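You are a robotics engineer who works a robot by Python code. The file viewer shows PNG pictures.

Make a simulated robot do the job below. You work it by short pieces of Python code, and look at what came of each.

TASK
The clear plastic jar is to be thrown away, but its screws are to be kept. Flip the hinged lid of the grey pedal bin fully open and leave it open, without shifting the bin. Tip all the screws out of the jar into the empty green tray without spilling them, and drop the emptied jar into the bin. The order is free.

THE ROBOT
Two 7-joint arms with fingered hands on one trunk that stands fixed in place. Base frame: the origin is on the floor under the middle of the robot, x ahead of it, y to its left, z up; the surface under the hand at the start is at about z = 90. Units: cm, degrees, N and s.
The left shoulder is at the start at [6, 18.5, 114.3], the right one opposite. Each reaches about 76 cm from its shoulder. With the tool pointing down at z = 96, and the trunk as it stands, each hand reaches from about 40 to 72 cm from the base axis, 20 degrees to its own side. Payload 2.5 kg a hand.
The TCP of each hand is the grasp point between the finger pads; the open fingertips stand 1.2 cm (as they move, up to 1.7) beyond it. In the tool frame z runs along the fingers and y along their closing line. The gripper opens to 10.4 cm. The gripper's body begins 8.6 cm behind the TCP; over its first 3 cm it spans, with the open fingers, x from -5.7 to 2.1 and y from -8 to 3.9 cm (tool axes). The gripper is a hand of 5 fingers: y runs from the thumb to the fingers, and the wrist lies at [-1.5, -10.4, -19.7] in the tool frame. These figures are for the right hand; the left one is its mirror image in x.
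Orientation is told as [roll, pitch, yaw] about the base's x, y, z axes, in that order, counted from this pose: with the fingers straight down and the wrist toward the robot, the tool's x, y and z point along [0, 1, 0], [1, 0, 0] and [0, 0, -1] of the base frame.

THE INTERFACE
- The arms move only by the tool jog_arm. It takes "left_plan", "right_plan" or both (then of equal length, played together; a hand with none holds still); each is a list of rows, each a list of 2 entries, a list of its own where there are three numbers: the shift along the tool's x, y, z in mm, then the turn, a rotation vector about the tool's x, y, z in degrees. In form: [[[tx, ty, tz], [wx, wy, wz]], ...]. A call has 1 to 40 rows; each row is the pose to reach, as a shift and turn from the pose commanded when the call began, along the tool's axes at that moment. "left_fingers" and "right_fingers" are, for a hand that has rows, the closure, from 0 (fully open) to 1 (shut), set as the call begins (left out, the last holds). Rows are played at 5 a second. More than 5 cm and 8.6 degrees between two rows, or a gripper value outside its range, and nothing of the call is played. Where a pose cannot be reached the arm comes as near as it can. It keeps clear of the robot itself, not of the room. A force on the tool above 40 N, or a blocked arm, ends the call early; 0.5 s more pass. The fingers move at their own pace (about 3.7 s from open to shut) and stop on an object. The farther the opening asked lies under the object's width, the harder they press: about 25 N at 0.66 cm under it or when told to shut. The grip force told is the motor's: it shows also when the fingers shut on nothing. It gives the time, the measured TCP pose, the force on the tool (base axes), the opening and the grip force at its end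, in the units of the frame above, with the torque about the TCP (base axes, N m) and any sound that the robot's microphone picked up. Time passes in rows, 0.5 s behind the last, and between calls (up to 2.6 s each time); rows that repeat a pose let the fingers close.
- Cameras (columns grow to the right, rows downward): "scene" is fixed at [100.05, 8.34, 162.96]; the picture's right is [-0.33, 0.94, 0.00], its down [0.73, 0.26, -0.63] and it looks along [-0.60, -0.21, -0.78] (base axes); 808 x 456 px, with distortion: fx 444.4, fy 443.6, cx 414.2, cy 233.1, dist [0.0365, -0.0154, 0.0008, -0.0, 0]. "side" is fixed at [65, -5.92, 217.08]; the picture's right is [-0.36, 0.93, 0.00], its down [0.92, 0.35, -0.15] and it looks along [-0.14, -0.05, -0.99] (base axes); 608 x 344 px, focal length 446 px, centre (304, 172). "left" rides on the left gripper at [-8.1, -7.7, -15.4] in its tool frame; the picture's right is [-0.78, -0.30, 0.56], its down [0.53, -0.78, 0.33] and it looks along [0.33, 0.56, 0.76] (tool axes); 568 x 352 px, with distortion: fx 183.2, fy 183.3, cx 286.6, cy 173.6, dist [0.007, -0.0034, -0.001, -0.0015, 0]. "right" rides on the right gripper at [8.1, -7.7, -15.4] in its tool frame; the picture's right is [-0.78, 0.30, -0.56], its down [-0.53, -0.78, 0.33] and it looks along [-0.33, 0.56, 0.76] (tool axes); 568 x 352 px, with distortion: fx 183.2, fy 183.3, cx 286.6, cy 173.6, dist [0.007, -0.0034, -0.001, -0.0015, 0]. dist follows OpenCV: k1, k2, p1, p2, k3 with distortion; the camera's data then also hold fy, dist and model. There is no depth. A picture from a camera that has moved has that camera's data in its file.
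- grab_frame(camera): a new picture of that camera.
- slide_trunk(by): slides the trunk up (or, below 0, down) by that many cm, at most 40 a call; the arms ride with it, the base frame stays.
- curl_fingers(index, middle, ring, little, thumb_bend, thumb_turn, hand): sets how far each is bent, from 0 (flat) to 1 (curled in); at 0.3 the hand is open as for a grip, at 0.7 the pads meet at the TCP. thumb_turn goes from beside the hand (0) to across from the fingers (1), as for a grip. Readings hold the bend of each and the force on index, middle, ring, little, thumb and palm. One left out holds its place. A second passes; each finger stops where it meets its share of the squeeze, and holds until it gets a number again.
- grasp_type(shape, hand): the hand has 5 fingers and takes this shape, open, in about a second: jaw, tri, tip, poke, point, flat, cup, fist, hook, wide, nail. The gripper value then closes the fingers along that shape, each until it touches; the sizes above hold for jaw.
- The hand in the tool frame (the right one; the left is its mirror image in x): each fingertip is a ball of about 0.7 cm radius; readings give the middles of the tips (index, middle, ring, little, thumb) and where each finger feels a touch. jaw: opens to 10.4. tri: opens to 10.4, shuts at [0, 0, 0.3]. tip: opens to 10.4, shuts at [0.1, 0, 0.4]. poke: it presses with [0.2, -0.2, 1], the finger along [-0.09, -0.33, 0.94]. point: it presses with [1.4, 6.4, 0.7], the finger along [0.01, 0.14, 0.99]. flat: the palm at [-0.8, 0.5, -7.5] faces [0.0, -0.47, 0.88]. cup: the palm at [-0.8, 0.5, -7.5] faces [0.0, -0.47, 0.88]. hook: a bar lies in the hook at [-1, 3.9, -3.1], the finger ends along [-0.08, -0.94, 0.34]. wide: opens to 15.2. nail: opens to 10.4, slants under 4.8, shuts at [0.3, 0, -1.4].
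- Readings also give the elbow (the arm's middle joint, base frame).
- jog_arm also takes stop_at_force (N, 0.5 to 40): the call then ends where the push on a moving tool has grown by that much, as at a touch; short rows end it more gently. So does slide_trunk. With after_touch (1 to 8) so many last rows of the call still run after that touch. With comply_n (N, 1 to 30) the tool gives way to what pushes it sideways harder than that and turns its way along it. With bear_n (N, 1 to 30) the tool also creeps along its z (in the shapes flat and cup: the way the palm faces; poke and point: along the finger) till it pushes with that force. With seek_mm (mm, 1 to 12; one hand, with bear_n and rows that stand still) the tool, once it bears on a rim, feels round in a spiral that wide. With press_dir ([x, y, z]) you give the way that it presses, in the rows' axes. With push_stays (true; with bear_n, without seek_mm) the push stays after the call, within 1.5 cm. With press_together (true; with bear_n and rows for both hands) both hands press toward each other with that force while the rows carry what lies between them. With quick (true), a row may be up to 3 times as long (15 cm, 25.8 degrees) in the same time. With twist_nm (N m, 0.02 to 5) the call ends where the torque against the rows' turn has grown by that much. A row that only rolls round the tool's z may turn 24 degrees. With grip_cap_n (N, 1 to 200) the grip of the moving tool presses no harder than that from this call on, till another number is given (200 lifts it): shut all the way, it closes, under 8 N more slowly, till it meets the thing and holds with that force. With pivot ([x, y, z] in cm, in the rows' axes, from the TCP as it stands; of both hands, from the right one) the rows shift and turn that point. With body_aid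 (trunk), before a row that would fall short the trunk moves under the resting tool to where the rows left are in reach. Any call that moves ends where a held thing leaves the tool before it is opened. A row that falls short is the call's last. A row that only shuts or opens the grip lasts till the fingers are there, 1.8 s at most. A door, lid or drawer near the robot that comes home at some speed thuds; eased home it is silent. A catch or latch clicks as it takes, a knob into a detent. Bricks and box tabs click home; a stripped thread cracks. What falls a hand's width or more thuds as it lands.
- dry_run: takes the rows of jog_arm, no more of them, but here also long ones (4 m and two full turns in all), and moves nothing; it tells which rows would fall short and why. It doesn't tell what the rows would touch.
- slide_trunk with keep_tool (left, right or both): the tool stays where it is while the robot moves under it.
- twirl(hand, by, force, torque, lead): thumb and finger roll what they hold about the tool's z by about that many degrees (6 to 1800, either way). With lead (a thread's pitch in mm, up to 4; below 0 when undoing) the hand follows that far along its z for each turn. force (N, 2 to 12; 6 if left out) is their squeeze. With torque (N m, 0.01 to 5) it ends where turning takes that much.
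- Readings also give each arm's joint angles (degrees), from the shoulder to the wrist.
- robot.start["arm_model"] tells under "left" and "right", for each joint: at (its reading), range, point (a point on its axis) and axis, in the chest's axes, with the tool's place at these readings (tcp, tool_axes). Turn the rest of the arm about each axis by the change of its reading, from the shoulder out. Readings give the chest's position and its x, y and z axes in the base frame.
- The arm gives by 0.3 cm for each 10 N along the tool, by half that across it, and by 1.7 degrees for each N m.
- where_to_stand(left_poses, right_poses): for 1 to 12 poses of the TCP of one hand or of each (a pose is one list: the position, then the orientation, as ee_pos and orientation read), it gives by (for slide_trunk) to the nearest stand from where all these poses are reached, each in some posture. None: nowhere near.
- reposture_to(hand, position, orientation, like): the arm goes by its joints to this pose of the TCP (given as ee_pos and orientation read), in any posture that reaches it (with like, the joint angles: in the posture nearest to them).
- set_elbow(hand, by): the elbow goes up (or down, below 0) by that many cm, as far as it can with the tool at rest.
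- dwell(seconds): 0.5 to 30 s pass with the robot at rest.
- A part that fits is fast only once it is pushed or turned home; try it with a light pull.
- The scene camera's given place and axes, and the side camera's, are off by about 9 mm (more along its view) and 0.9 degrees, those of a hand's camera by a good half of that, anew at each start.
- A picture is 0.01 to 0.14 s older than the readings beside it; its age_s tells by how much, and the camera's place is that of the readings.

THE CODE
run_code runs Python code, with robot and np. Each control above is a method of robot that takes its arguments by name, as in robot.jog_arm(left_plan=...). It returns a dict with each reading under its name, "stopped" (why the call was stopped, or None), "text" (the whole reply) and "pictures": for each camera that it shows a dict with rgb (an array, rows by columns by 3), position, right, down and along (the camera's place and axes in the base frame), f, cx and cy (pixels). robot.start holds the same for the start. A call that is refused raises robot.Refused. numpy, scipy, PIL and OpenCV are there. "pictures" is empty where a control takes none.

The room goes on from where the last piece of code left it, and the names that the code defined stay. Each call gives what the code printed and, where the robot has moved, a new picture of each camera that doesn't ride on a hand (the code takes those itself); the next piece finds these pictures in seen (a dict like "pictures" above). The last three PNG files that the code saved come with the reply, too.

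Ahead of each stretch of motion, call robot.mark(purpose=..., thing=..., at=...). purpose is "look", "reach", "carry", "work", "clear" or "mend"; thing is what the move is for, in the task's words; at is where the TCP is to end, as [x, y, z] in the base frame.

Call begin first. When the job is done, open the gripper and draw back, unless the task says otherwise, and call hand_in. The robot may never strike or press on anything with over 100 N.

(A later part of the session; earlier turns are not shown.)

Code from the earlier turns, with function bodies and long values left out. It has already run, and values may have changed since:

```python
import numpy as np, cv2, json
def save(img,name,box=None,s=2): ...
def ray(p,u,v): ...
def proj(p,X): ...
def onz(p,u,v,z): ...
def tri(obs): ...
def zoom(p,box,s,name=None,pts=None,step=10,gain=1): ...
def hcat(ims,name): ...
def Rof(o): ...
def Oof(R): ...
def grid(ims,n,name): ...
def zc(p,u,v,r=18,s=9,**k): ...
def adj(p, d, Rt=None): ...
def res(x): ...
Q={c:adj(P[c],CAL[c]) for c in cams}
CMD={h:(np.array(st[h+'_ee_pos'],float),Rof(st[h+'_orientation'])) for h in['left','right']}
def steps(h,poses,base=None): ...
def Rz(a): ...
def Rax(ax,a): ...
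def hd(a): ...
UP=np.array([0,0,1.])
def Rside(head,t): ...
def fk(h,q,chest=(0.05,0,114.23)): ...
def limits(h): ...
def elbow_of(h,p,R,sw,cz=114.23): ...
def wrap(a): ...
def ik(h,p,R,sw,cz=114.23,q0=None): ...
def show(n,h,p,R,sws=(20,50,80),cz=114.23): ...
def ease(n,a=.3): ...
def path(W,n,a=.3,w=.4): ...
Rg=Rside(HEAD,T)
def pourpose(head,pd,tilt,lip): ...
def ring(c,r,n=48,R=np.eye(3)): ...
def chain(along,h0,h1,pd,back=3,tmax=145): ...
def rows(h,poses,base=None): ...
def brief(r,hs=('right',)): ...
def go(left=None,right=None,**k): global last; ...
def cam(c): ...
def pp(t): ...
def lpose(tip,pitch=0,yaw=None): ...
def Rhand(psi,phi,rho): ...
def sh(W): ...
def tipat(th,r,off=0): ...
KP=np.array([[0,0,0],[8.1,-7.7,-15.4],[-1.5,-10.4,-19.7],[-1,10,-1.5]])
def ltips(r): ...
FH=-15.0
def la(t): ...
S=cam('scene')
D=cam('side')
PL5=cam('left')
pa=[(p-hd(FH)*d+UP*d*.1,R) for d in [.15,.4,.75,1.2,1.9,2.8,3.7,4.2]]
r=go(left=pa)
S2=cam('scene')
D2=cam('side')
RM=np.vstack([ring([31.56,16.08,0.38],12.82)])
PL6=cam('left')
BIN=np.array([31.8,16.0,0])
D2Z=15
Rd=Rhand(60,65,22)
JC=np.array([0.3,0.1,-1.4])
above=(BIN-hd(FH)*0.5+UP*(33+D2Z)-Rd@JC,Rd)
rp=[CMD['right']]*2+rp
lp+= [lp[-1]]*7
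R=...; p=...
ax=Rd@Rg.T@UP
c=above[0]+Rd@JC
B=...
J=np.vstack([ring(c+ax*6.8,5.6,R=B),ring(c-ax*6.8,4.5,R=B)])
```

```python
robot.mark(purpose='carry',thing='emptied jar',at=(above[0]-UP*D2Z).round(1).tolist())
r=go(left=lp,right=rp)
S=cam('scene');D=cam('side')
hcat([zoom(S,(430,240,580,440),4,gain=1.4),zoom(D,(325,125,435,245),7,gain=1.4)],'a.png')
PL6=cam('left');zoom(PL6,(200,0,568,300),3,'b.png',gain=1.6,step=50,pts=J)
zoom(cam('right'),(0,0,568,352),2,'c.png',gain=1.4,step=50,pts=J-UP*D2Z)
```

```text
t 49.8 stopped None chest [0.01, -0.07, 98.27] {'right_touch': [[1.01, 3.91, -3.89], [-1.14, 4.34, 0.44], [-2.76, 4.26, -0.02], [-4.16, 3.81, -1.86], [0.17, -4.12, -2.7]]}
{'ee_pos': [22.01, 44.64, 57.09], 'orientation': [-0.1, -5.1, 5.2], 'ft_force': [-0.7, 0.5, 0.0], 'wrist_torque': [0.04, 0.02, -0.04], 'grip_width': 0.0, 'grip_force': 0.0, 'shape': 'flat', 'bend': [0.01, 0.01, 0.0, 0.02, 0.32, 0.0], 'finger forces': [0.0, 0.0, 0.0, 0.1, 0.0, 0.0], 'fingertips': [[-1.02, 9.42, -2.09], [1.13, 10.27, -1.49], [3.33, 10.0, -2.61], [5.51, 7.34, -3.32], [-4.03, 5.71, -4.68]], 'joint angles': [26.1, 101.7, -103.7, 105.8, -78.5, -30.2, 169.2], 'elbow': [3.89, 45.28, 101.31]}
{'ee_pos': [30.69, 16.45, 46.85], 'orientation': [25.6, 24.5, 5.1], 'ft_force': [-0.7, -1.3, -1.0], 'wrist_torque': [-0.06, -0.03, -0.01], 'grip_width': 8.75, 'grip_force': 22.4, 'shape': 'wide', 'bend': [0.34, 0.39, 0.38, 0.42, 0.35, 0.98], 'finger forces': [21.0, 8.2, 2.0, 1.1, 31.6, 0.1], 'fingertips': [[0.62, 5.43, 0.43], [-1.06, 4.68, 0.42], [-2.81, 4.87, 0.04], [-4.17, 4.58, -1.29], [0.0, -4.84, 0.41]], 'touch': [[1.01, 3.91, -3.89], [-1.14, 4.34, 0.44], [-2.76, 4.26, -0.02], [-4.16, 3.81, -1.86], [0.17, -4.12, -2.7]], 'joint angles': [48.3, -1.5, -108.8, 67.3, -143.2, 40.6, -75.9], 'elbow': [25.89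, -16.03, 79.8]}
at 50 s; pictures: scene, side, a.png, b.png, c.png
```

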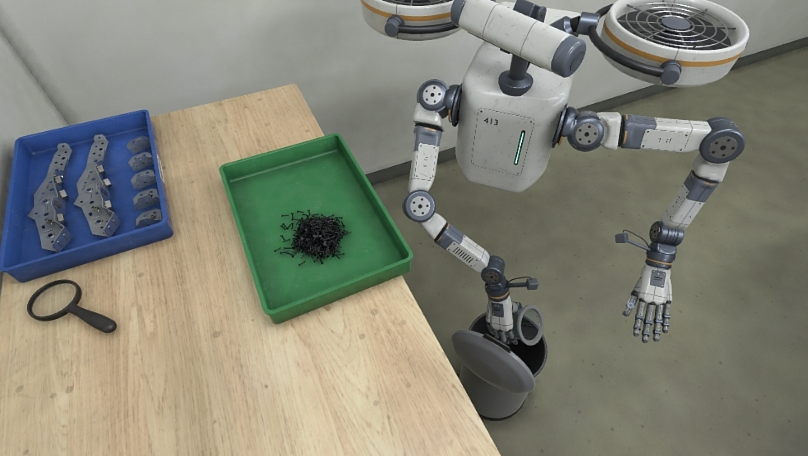

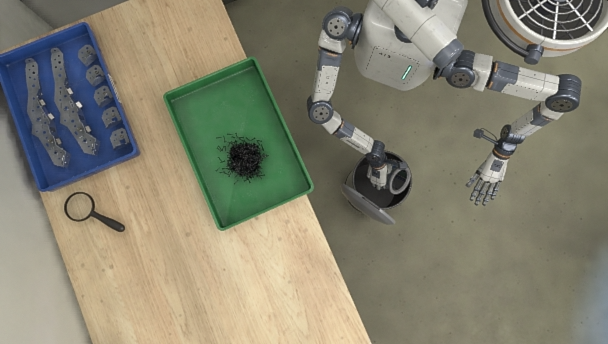

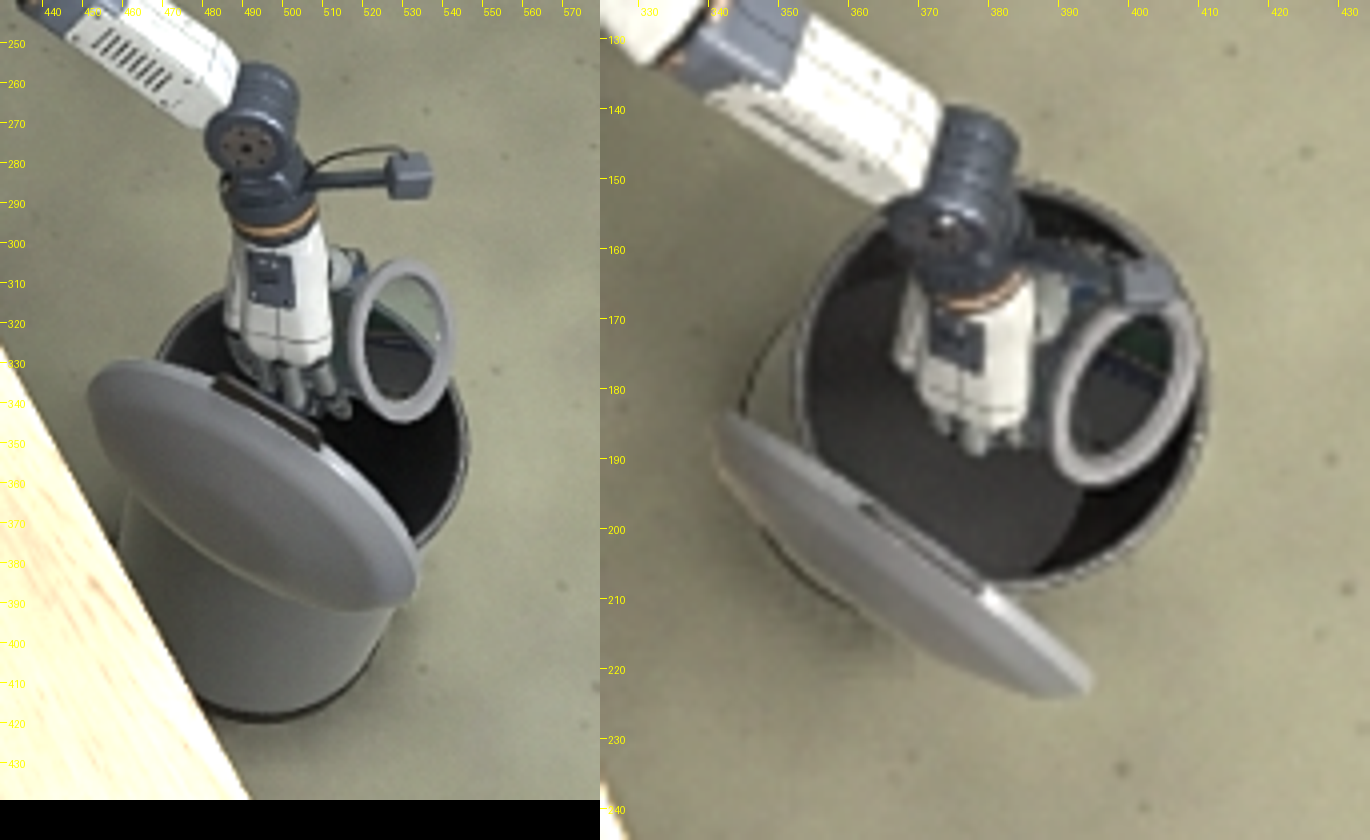

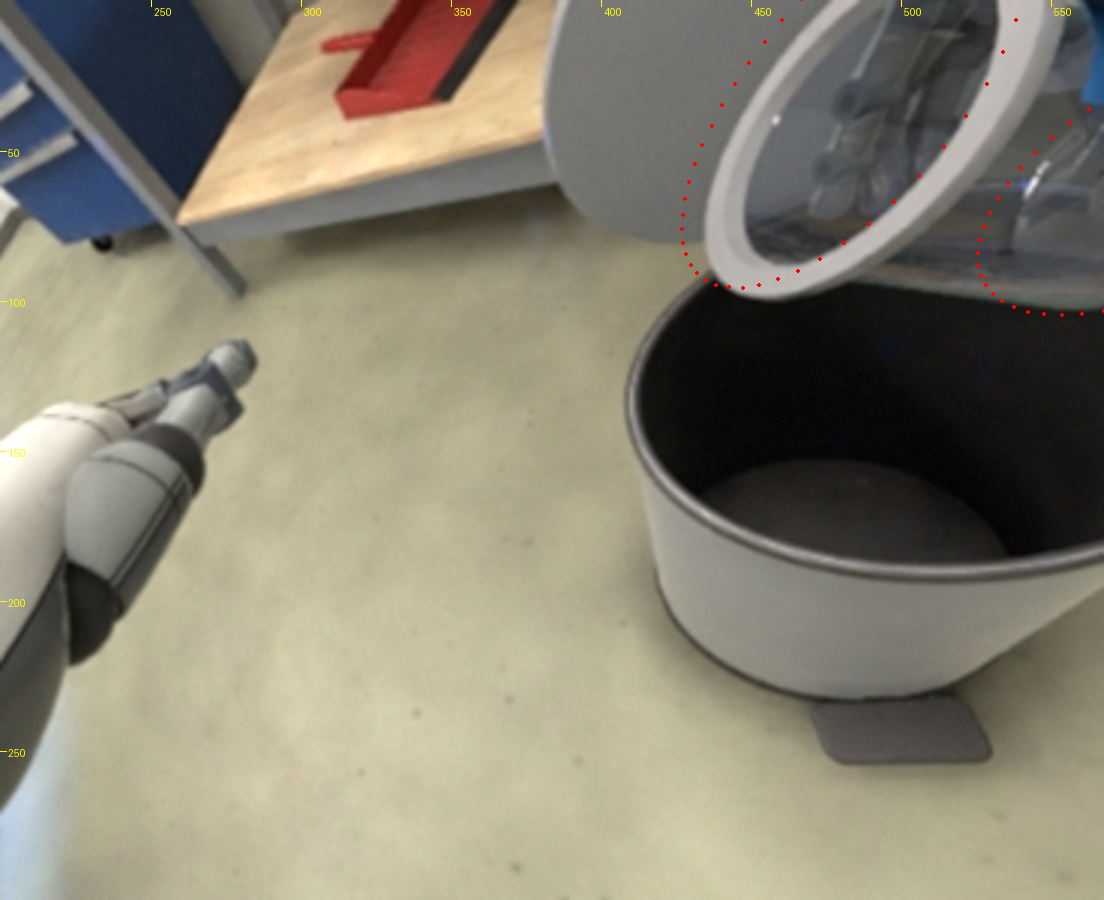

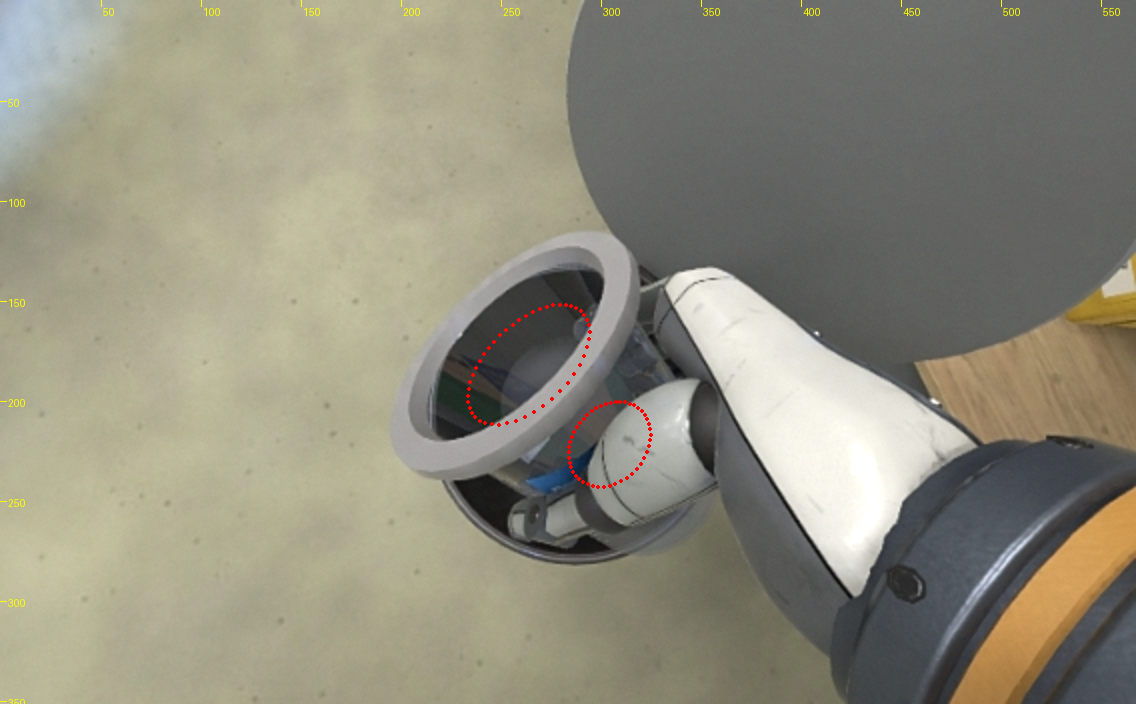

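```python
r=robot.slide_trunk(by=-14);brief(r)
for h in CMD: CMD[h]=(CMD[h][0]-UP*14,CMD[h][1])
if not r['stopped'] and np.linalg.norm(r['right_ft_force'])<3.5:
    robot.mark(purpose='clear',thing='emptied jar',at=CMD['right'][0].round(1).tolist())
    r=go(right=[CMD['right']],right_fingers=0.05)
    print([l for l in r['text'].split('\n') if not l.startswith(('left','right','chest'))])
S=cam('scene');D=cam('side')
hcat([zoom(S,(430,240,580,440),4,gain=1.4),zoom(D,(325,125,435,245),7,gain=1.4)],'a.png')
zoom(cam('right'),(0,0,568,352),2,'c.png',gain=1.4,step=50)
```

```text
t 52.1 stopped None chest [-0.03, -0.02, 84.19] {'right_touch': [[1.02, 3.87, -3.88], [-1.1, 4.31, 0.4], [-2.74, 4.32, 0.0], [-4.19, 3.84, -1.81], [0.12, -4.16, -2.66]]}
{'ee_pos': [30.67, 16.37, 32.98], 'orientation': [25.6, 24.5, 5.0], 'ft_force': [0.3, 0.0, -1.2], 'wrist_torque': [0.0, 0.0, -0.03], 'grip_width': 8.75, 'grip_force': 22.5, 'shape': 'wide', 'bend': [0.34, 0.39, 0.38, 0.42, 0.35, 0.98], 'finger forces': [20.9, 8.1, 2.1, 1.0, 31.6, 0.0], 'fingertips': [[0.62, 5.43, 0.43], [-1.06, 4.68, 0.42], [-2.81, 4.87, 0.04], [-4.17, 4.58, -1.29], [0.0, -4.84, 0.41]], 'touch': [[1.02, 3.87, -3.88], [-1.1, 4.31, 0.4], [-2.74, 4.32, 0.0], [-4.19, 3.84, -1.81], [0.12, -4.16, -2.66]], 'joint angles': [48.3, -1.4, -108.7, 67.5, -143.2, 40.9, -75.9], 'elbow': [25.61, -15.97, 65.79]}
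t 53.5 stopped None chest [-0.03, -0.02, 84.19] {'heard': 'thud'}
{'ee_pos': [30.69, 16.37, 32.87], 'orientation': [25.5, 24.4, 5.2], 'ft_force': [-0.6, 0.3, -0.1], 'mean force': [0.22, 0.15, -0.56], 'wrist_torque': [0.0, 0.02, -0.01], 'grip_width': 14.46, 'grip_force': 0.0, 'shape': 'wide', 'bend': [0.17, 0.19, 0.16, 0.03, 0.0, 1.0], 'finger forces': [0.0, 0.0, 0.0, 0.0, 0.0, 0.0], 'fingertips': [[0.56, 7.87, -1.11], [-1.28, 7.87, -0.92], [-2.75, 8.0, -1.37], [-4.53, 7.41, -3.47], [0.01, -8.06, -1.17]], 'joint angles': [48.2, -1.5, -108.7, 67.2, -143.2, 40.7, -75.9], 'elbow': [25.61, -15.97, 65.79]}
['time: 53.5', 'trunk travel left (down, up): [-23.8, 70.2]', 'heard: thud']
at 54 s; pictures: scene, side, a.png, c.png
```

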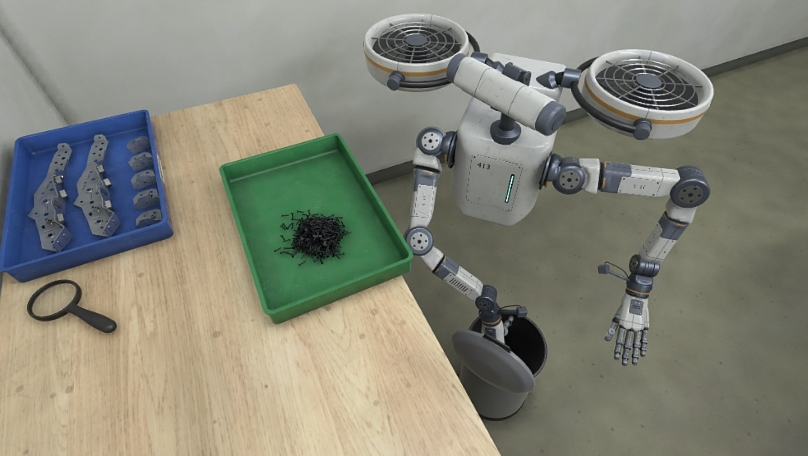

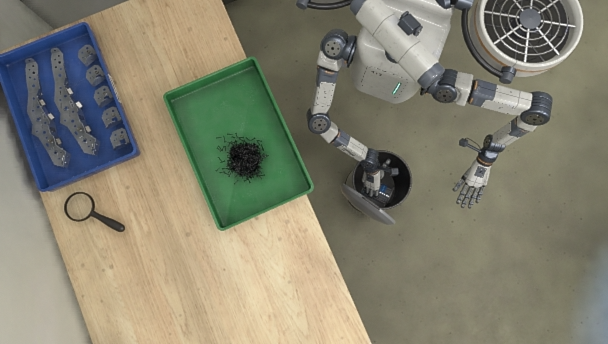

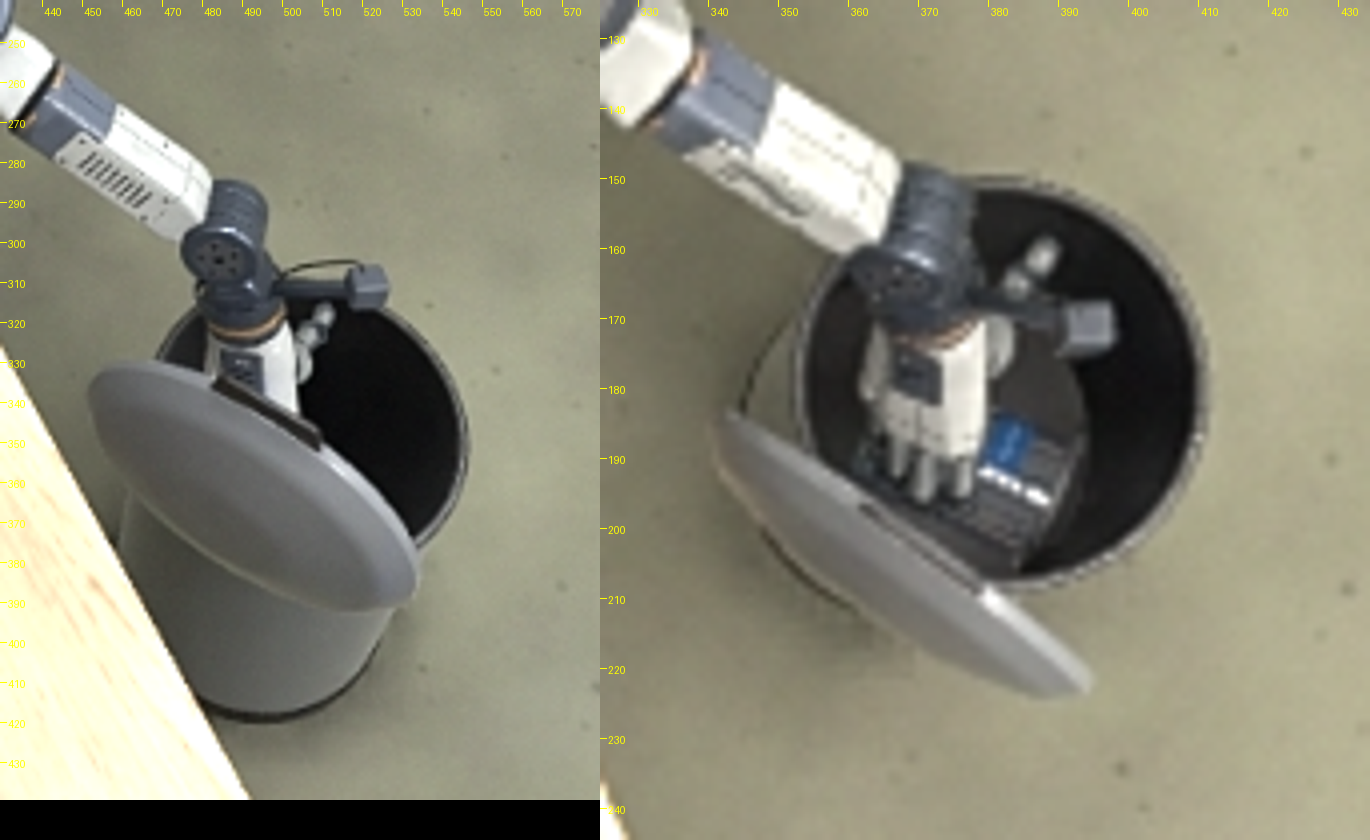

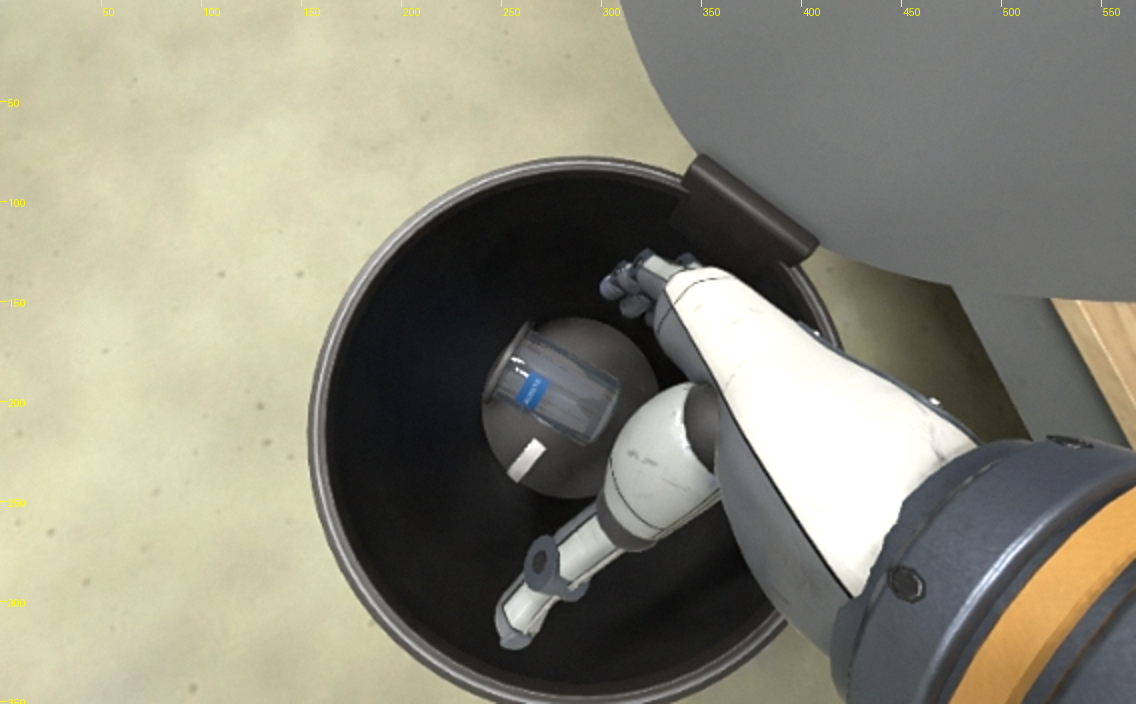

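```python
robot.mark(purpose='clear',thing='grey pedal bin',at=(CMD['right'][0]+UP*40).round(1).tolist())
r=robot.slide_trunk(by=40);brief(r,('left','right'))
for h in CMD: CMD[h]=(CMD[h][0]+UP*40,CMD[h][1])
S=cam('scene');D=cam('side')
grid([zoom(q,(440,295,560,430),4,gain=1.4,pts=RM) for q in(Q['scene'],S2,S)]+[zoom(q,(330,135,425,230),5,gain=1.4,pts=RM) for q in(Q['side'],D2,D)],3,'a.png')
zoom(cam('right'),(0,0,568,352),2,'c.png',gain=1.4,step=50)
hcat([zoom(q,(200,110,500,456),3,step=50) for q in(Q['scene'],S)],'b.png')
```

```text
t 59.6 stopped None chest [0.06, -0.01, 124.3] {}
{'ee_pos': [21.94, 44.9, 83.08], 'orientation': [-0.1, -5.1, 5.2], 'ft_force': [1.4, 0.5, 0.3], 'wrist_torque': [-0.04, -0.02, 0.01], 'grip_width': 0.0, 'grip_force': 0.0, 'shape': 'flat', 'bend': [0.01, 0.01, 0.0, 0.02, 0.32, 0.0], 'finger forces': [0.0, 0.0, 0.1, 0.0, 0.0, 0.1], 'fingertips': [[-1.02, 9.42, -2.09], [1.13, 10.27, -1.49], [3.33, 10.0, -2.61], [5.51, 7.34, -3.32], [-4.03, 5.71, -4.68]], 'joint angles': [24.8, 101.6, -102.8, 105.8, -78.4, -30.6, 169.4], 'elbow': [4.08, 45.51, 127.25]}
{'ee_pos': [30.66, 16.36, 72.81], 'orientation': [25.6, 24.5, 5.0], 'ft_force': [0.0, 0.5, 1.3], 'wrist_torque': [0.03, -0.02, -0.04], 'grip_width': 14.46, 'grip_force': 0.0, 'shape': 'wide', 'bend': [0.17, 0.19, 0.16, 0.03, 0.0, 1.0], 'finger forces': [0.0, 0.0, 0.0, 0.1, 0.1, 0.1], 'fingertips': [[0.56, 7.87, -1.11], [-1.28, 7.87, -0.92], [-2.75, 8.0, -1.37], [-4.53, 7.41, -3.47], [0.01, -8.06, -1.17]], 'joint angles': [48.2, -1.5, -108.8, 67.3, -143.3, 40.7, -75.9], 'elbow': [25.83, -16.26, 105.86]}
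at 60 s; pictures: scene, side, a.png, c.png, b.png
```

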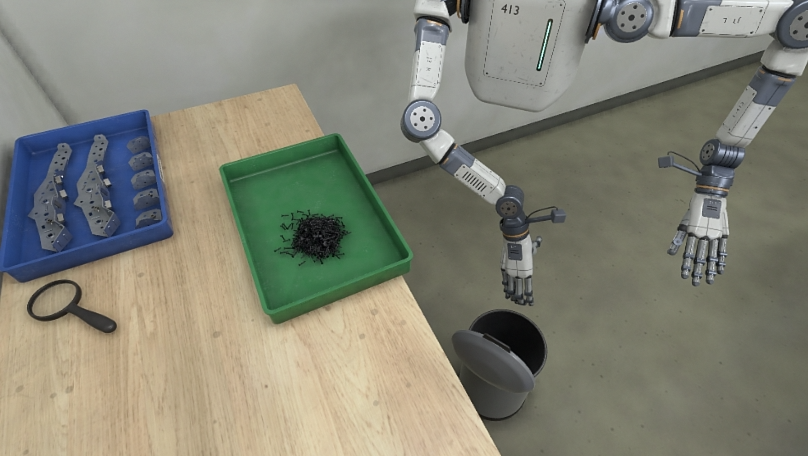

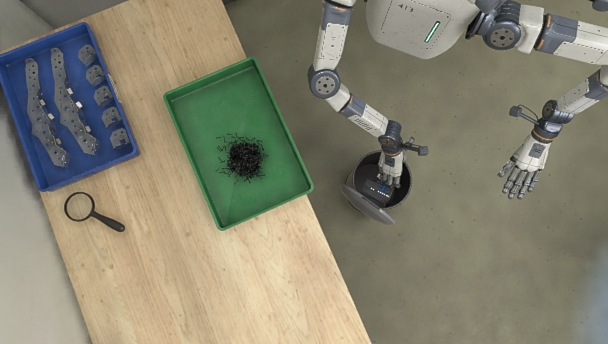

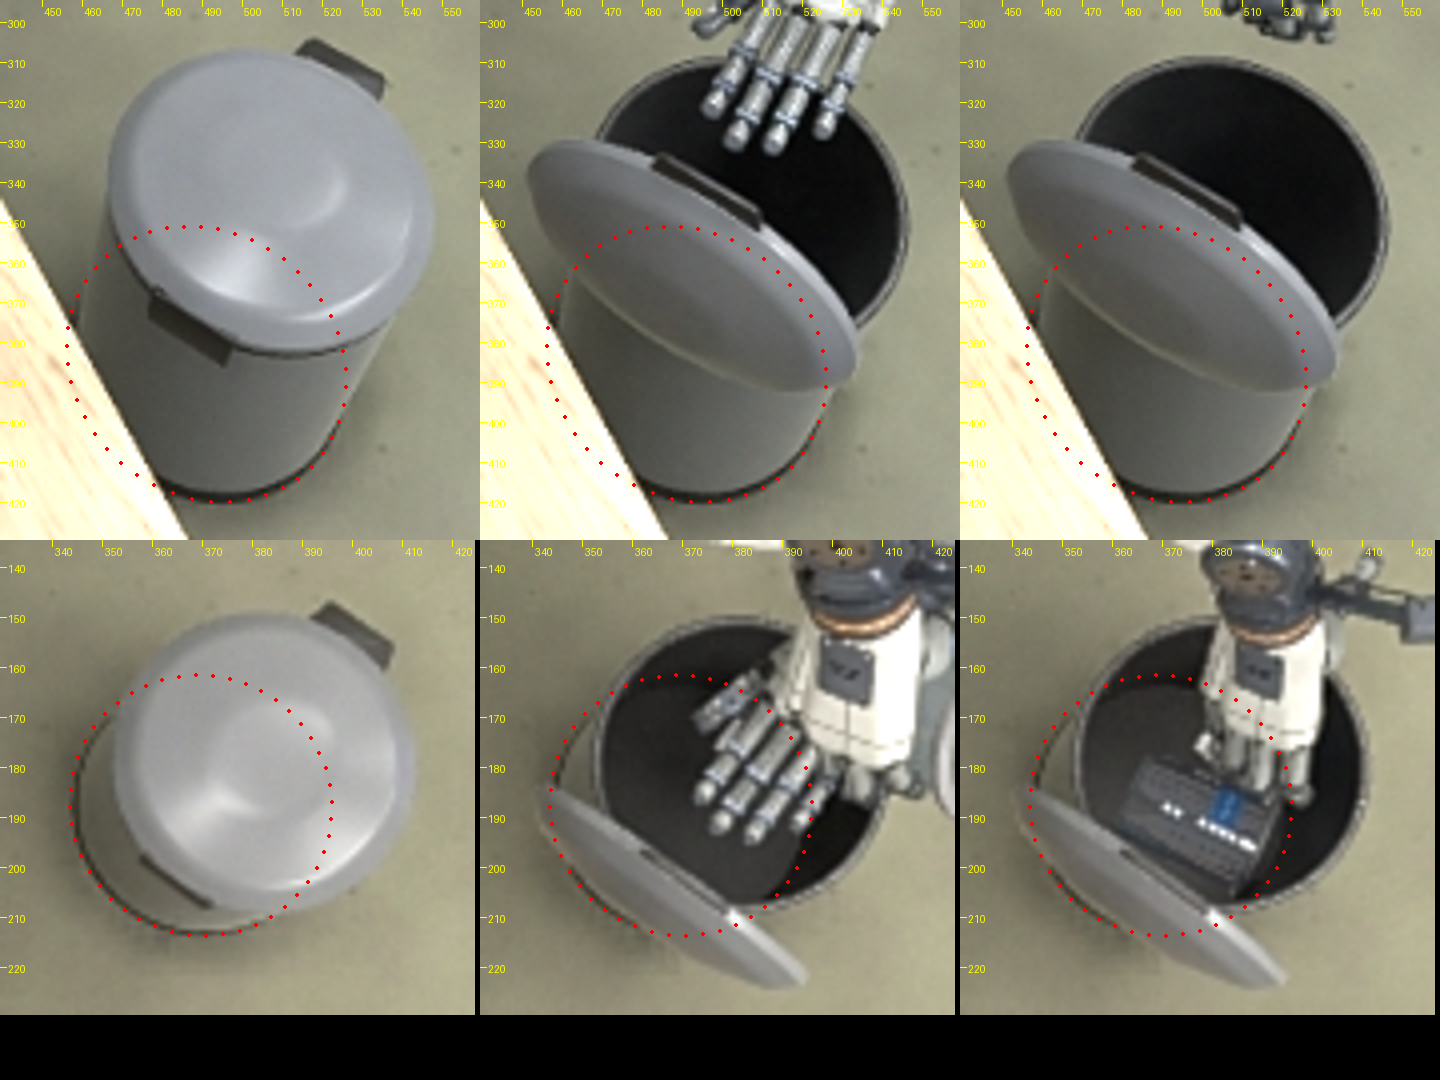

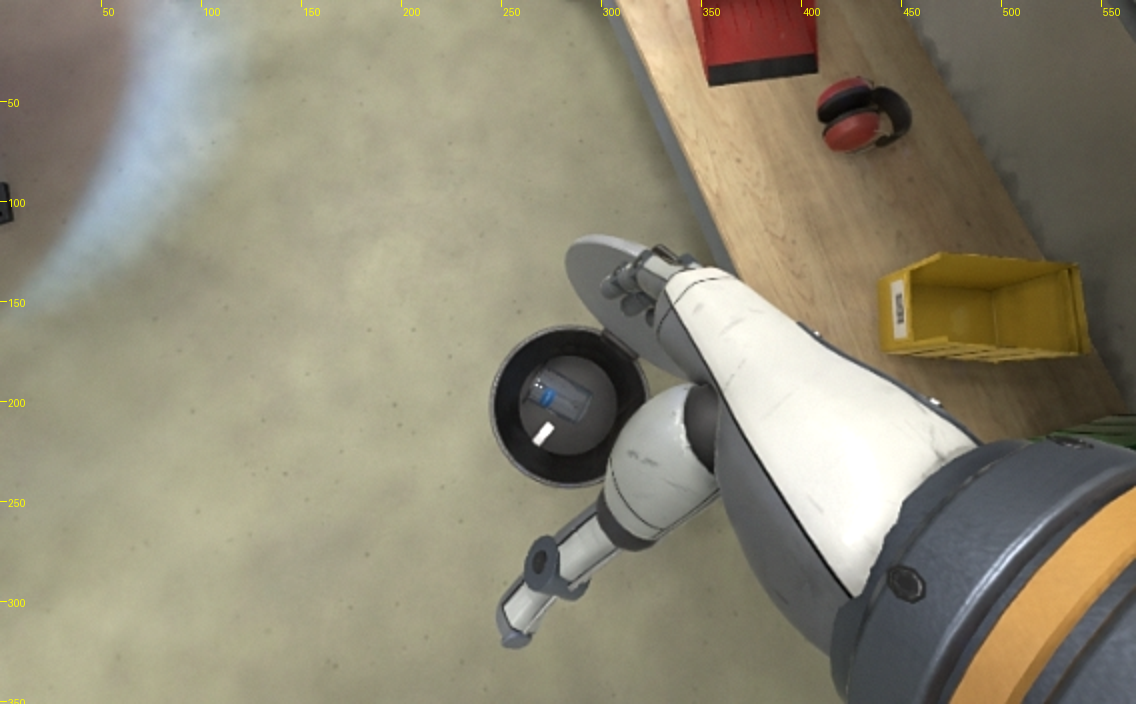

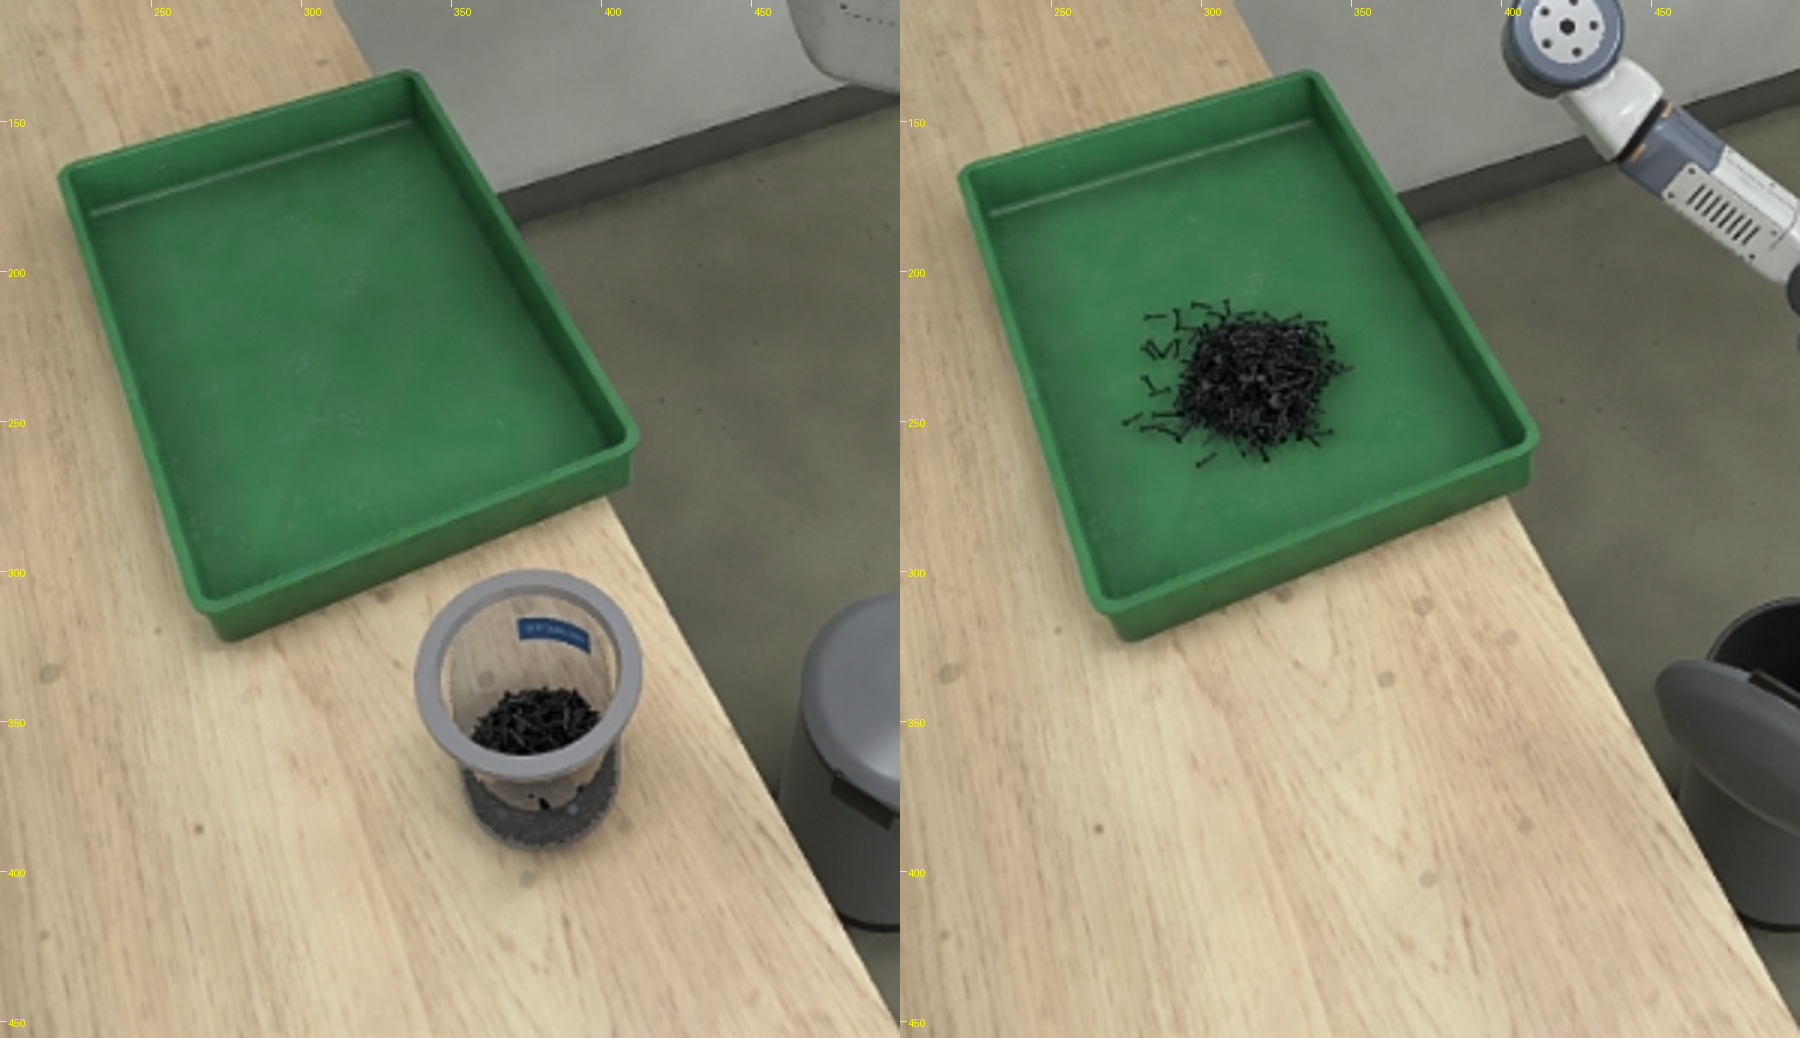

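Request:
hand_in()

```text
Handed in.
```

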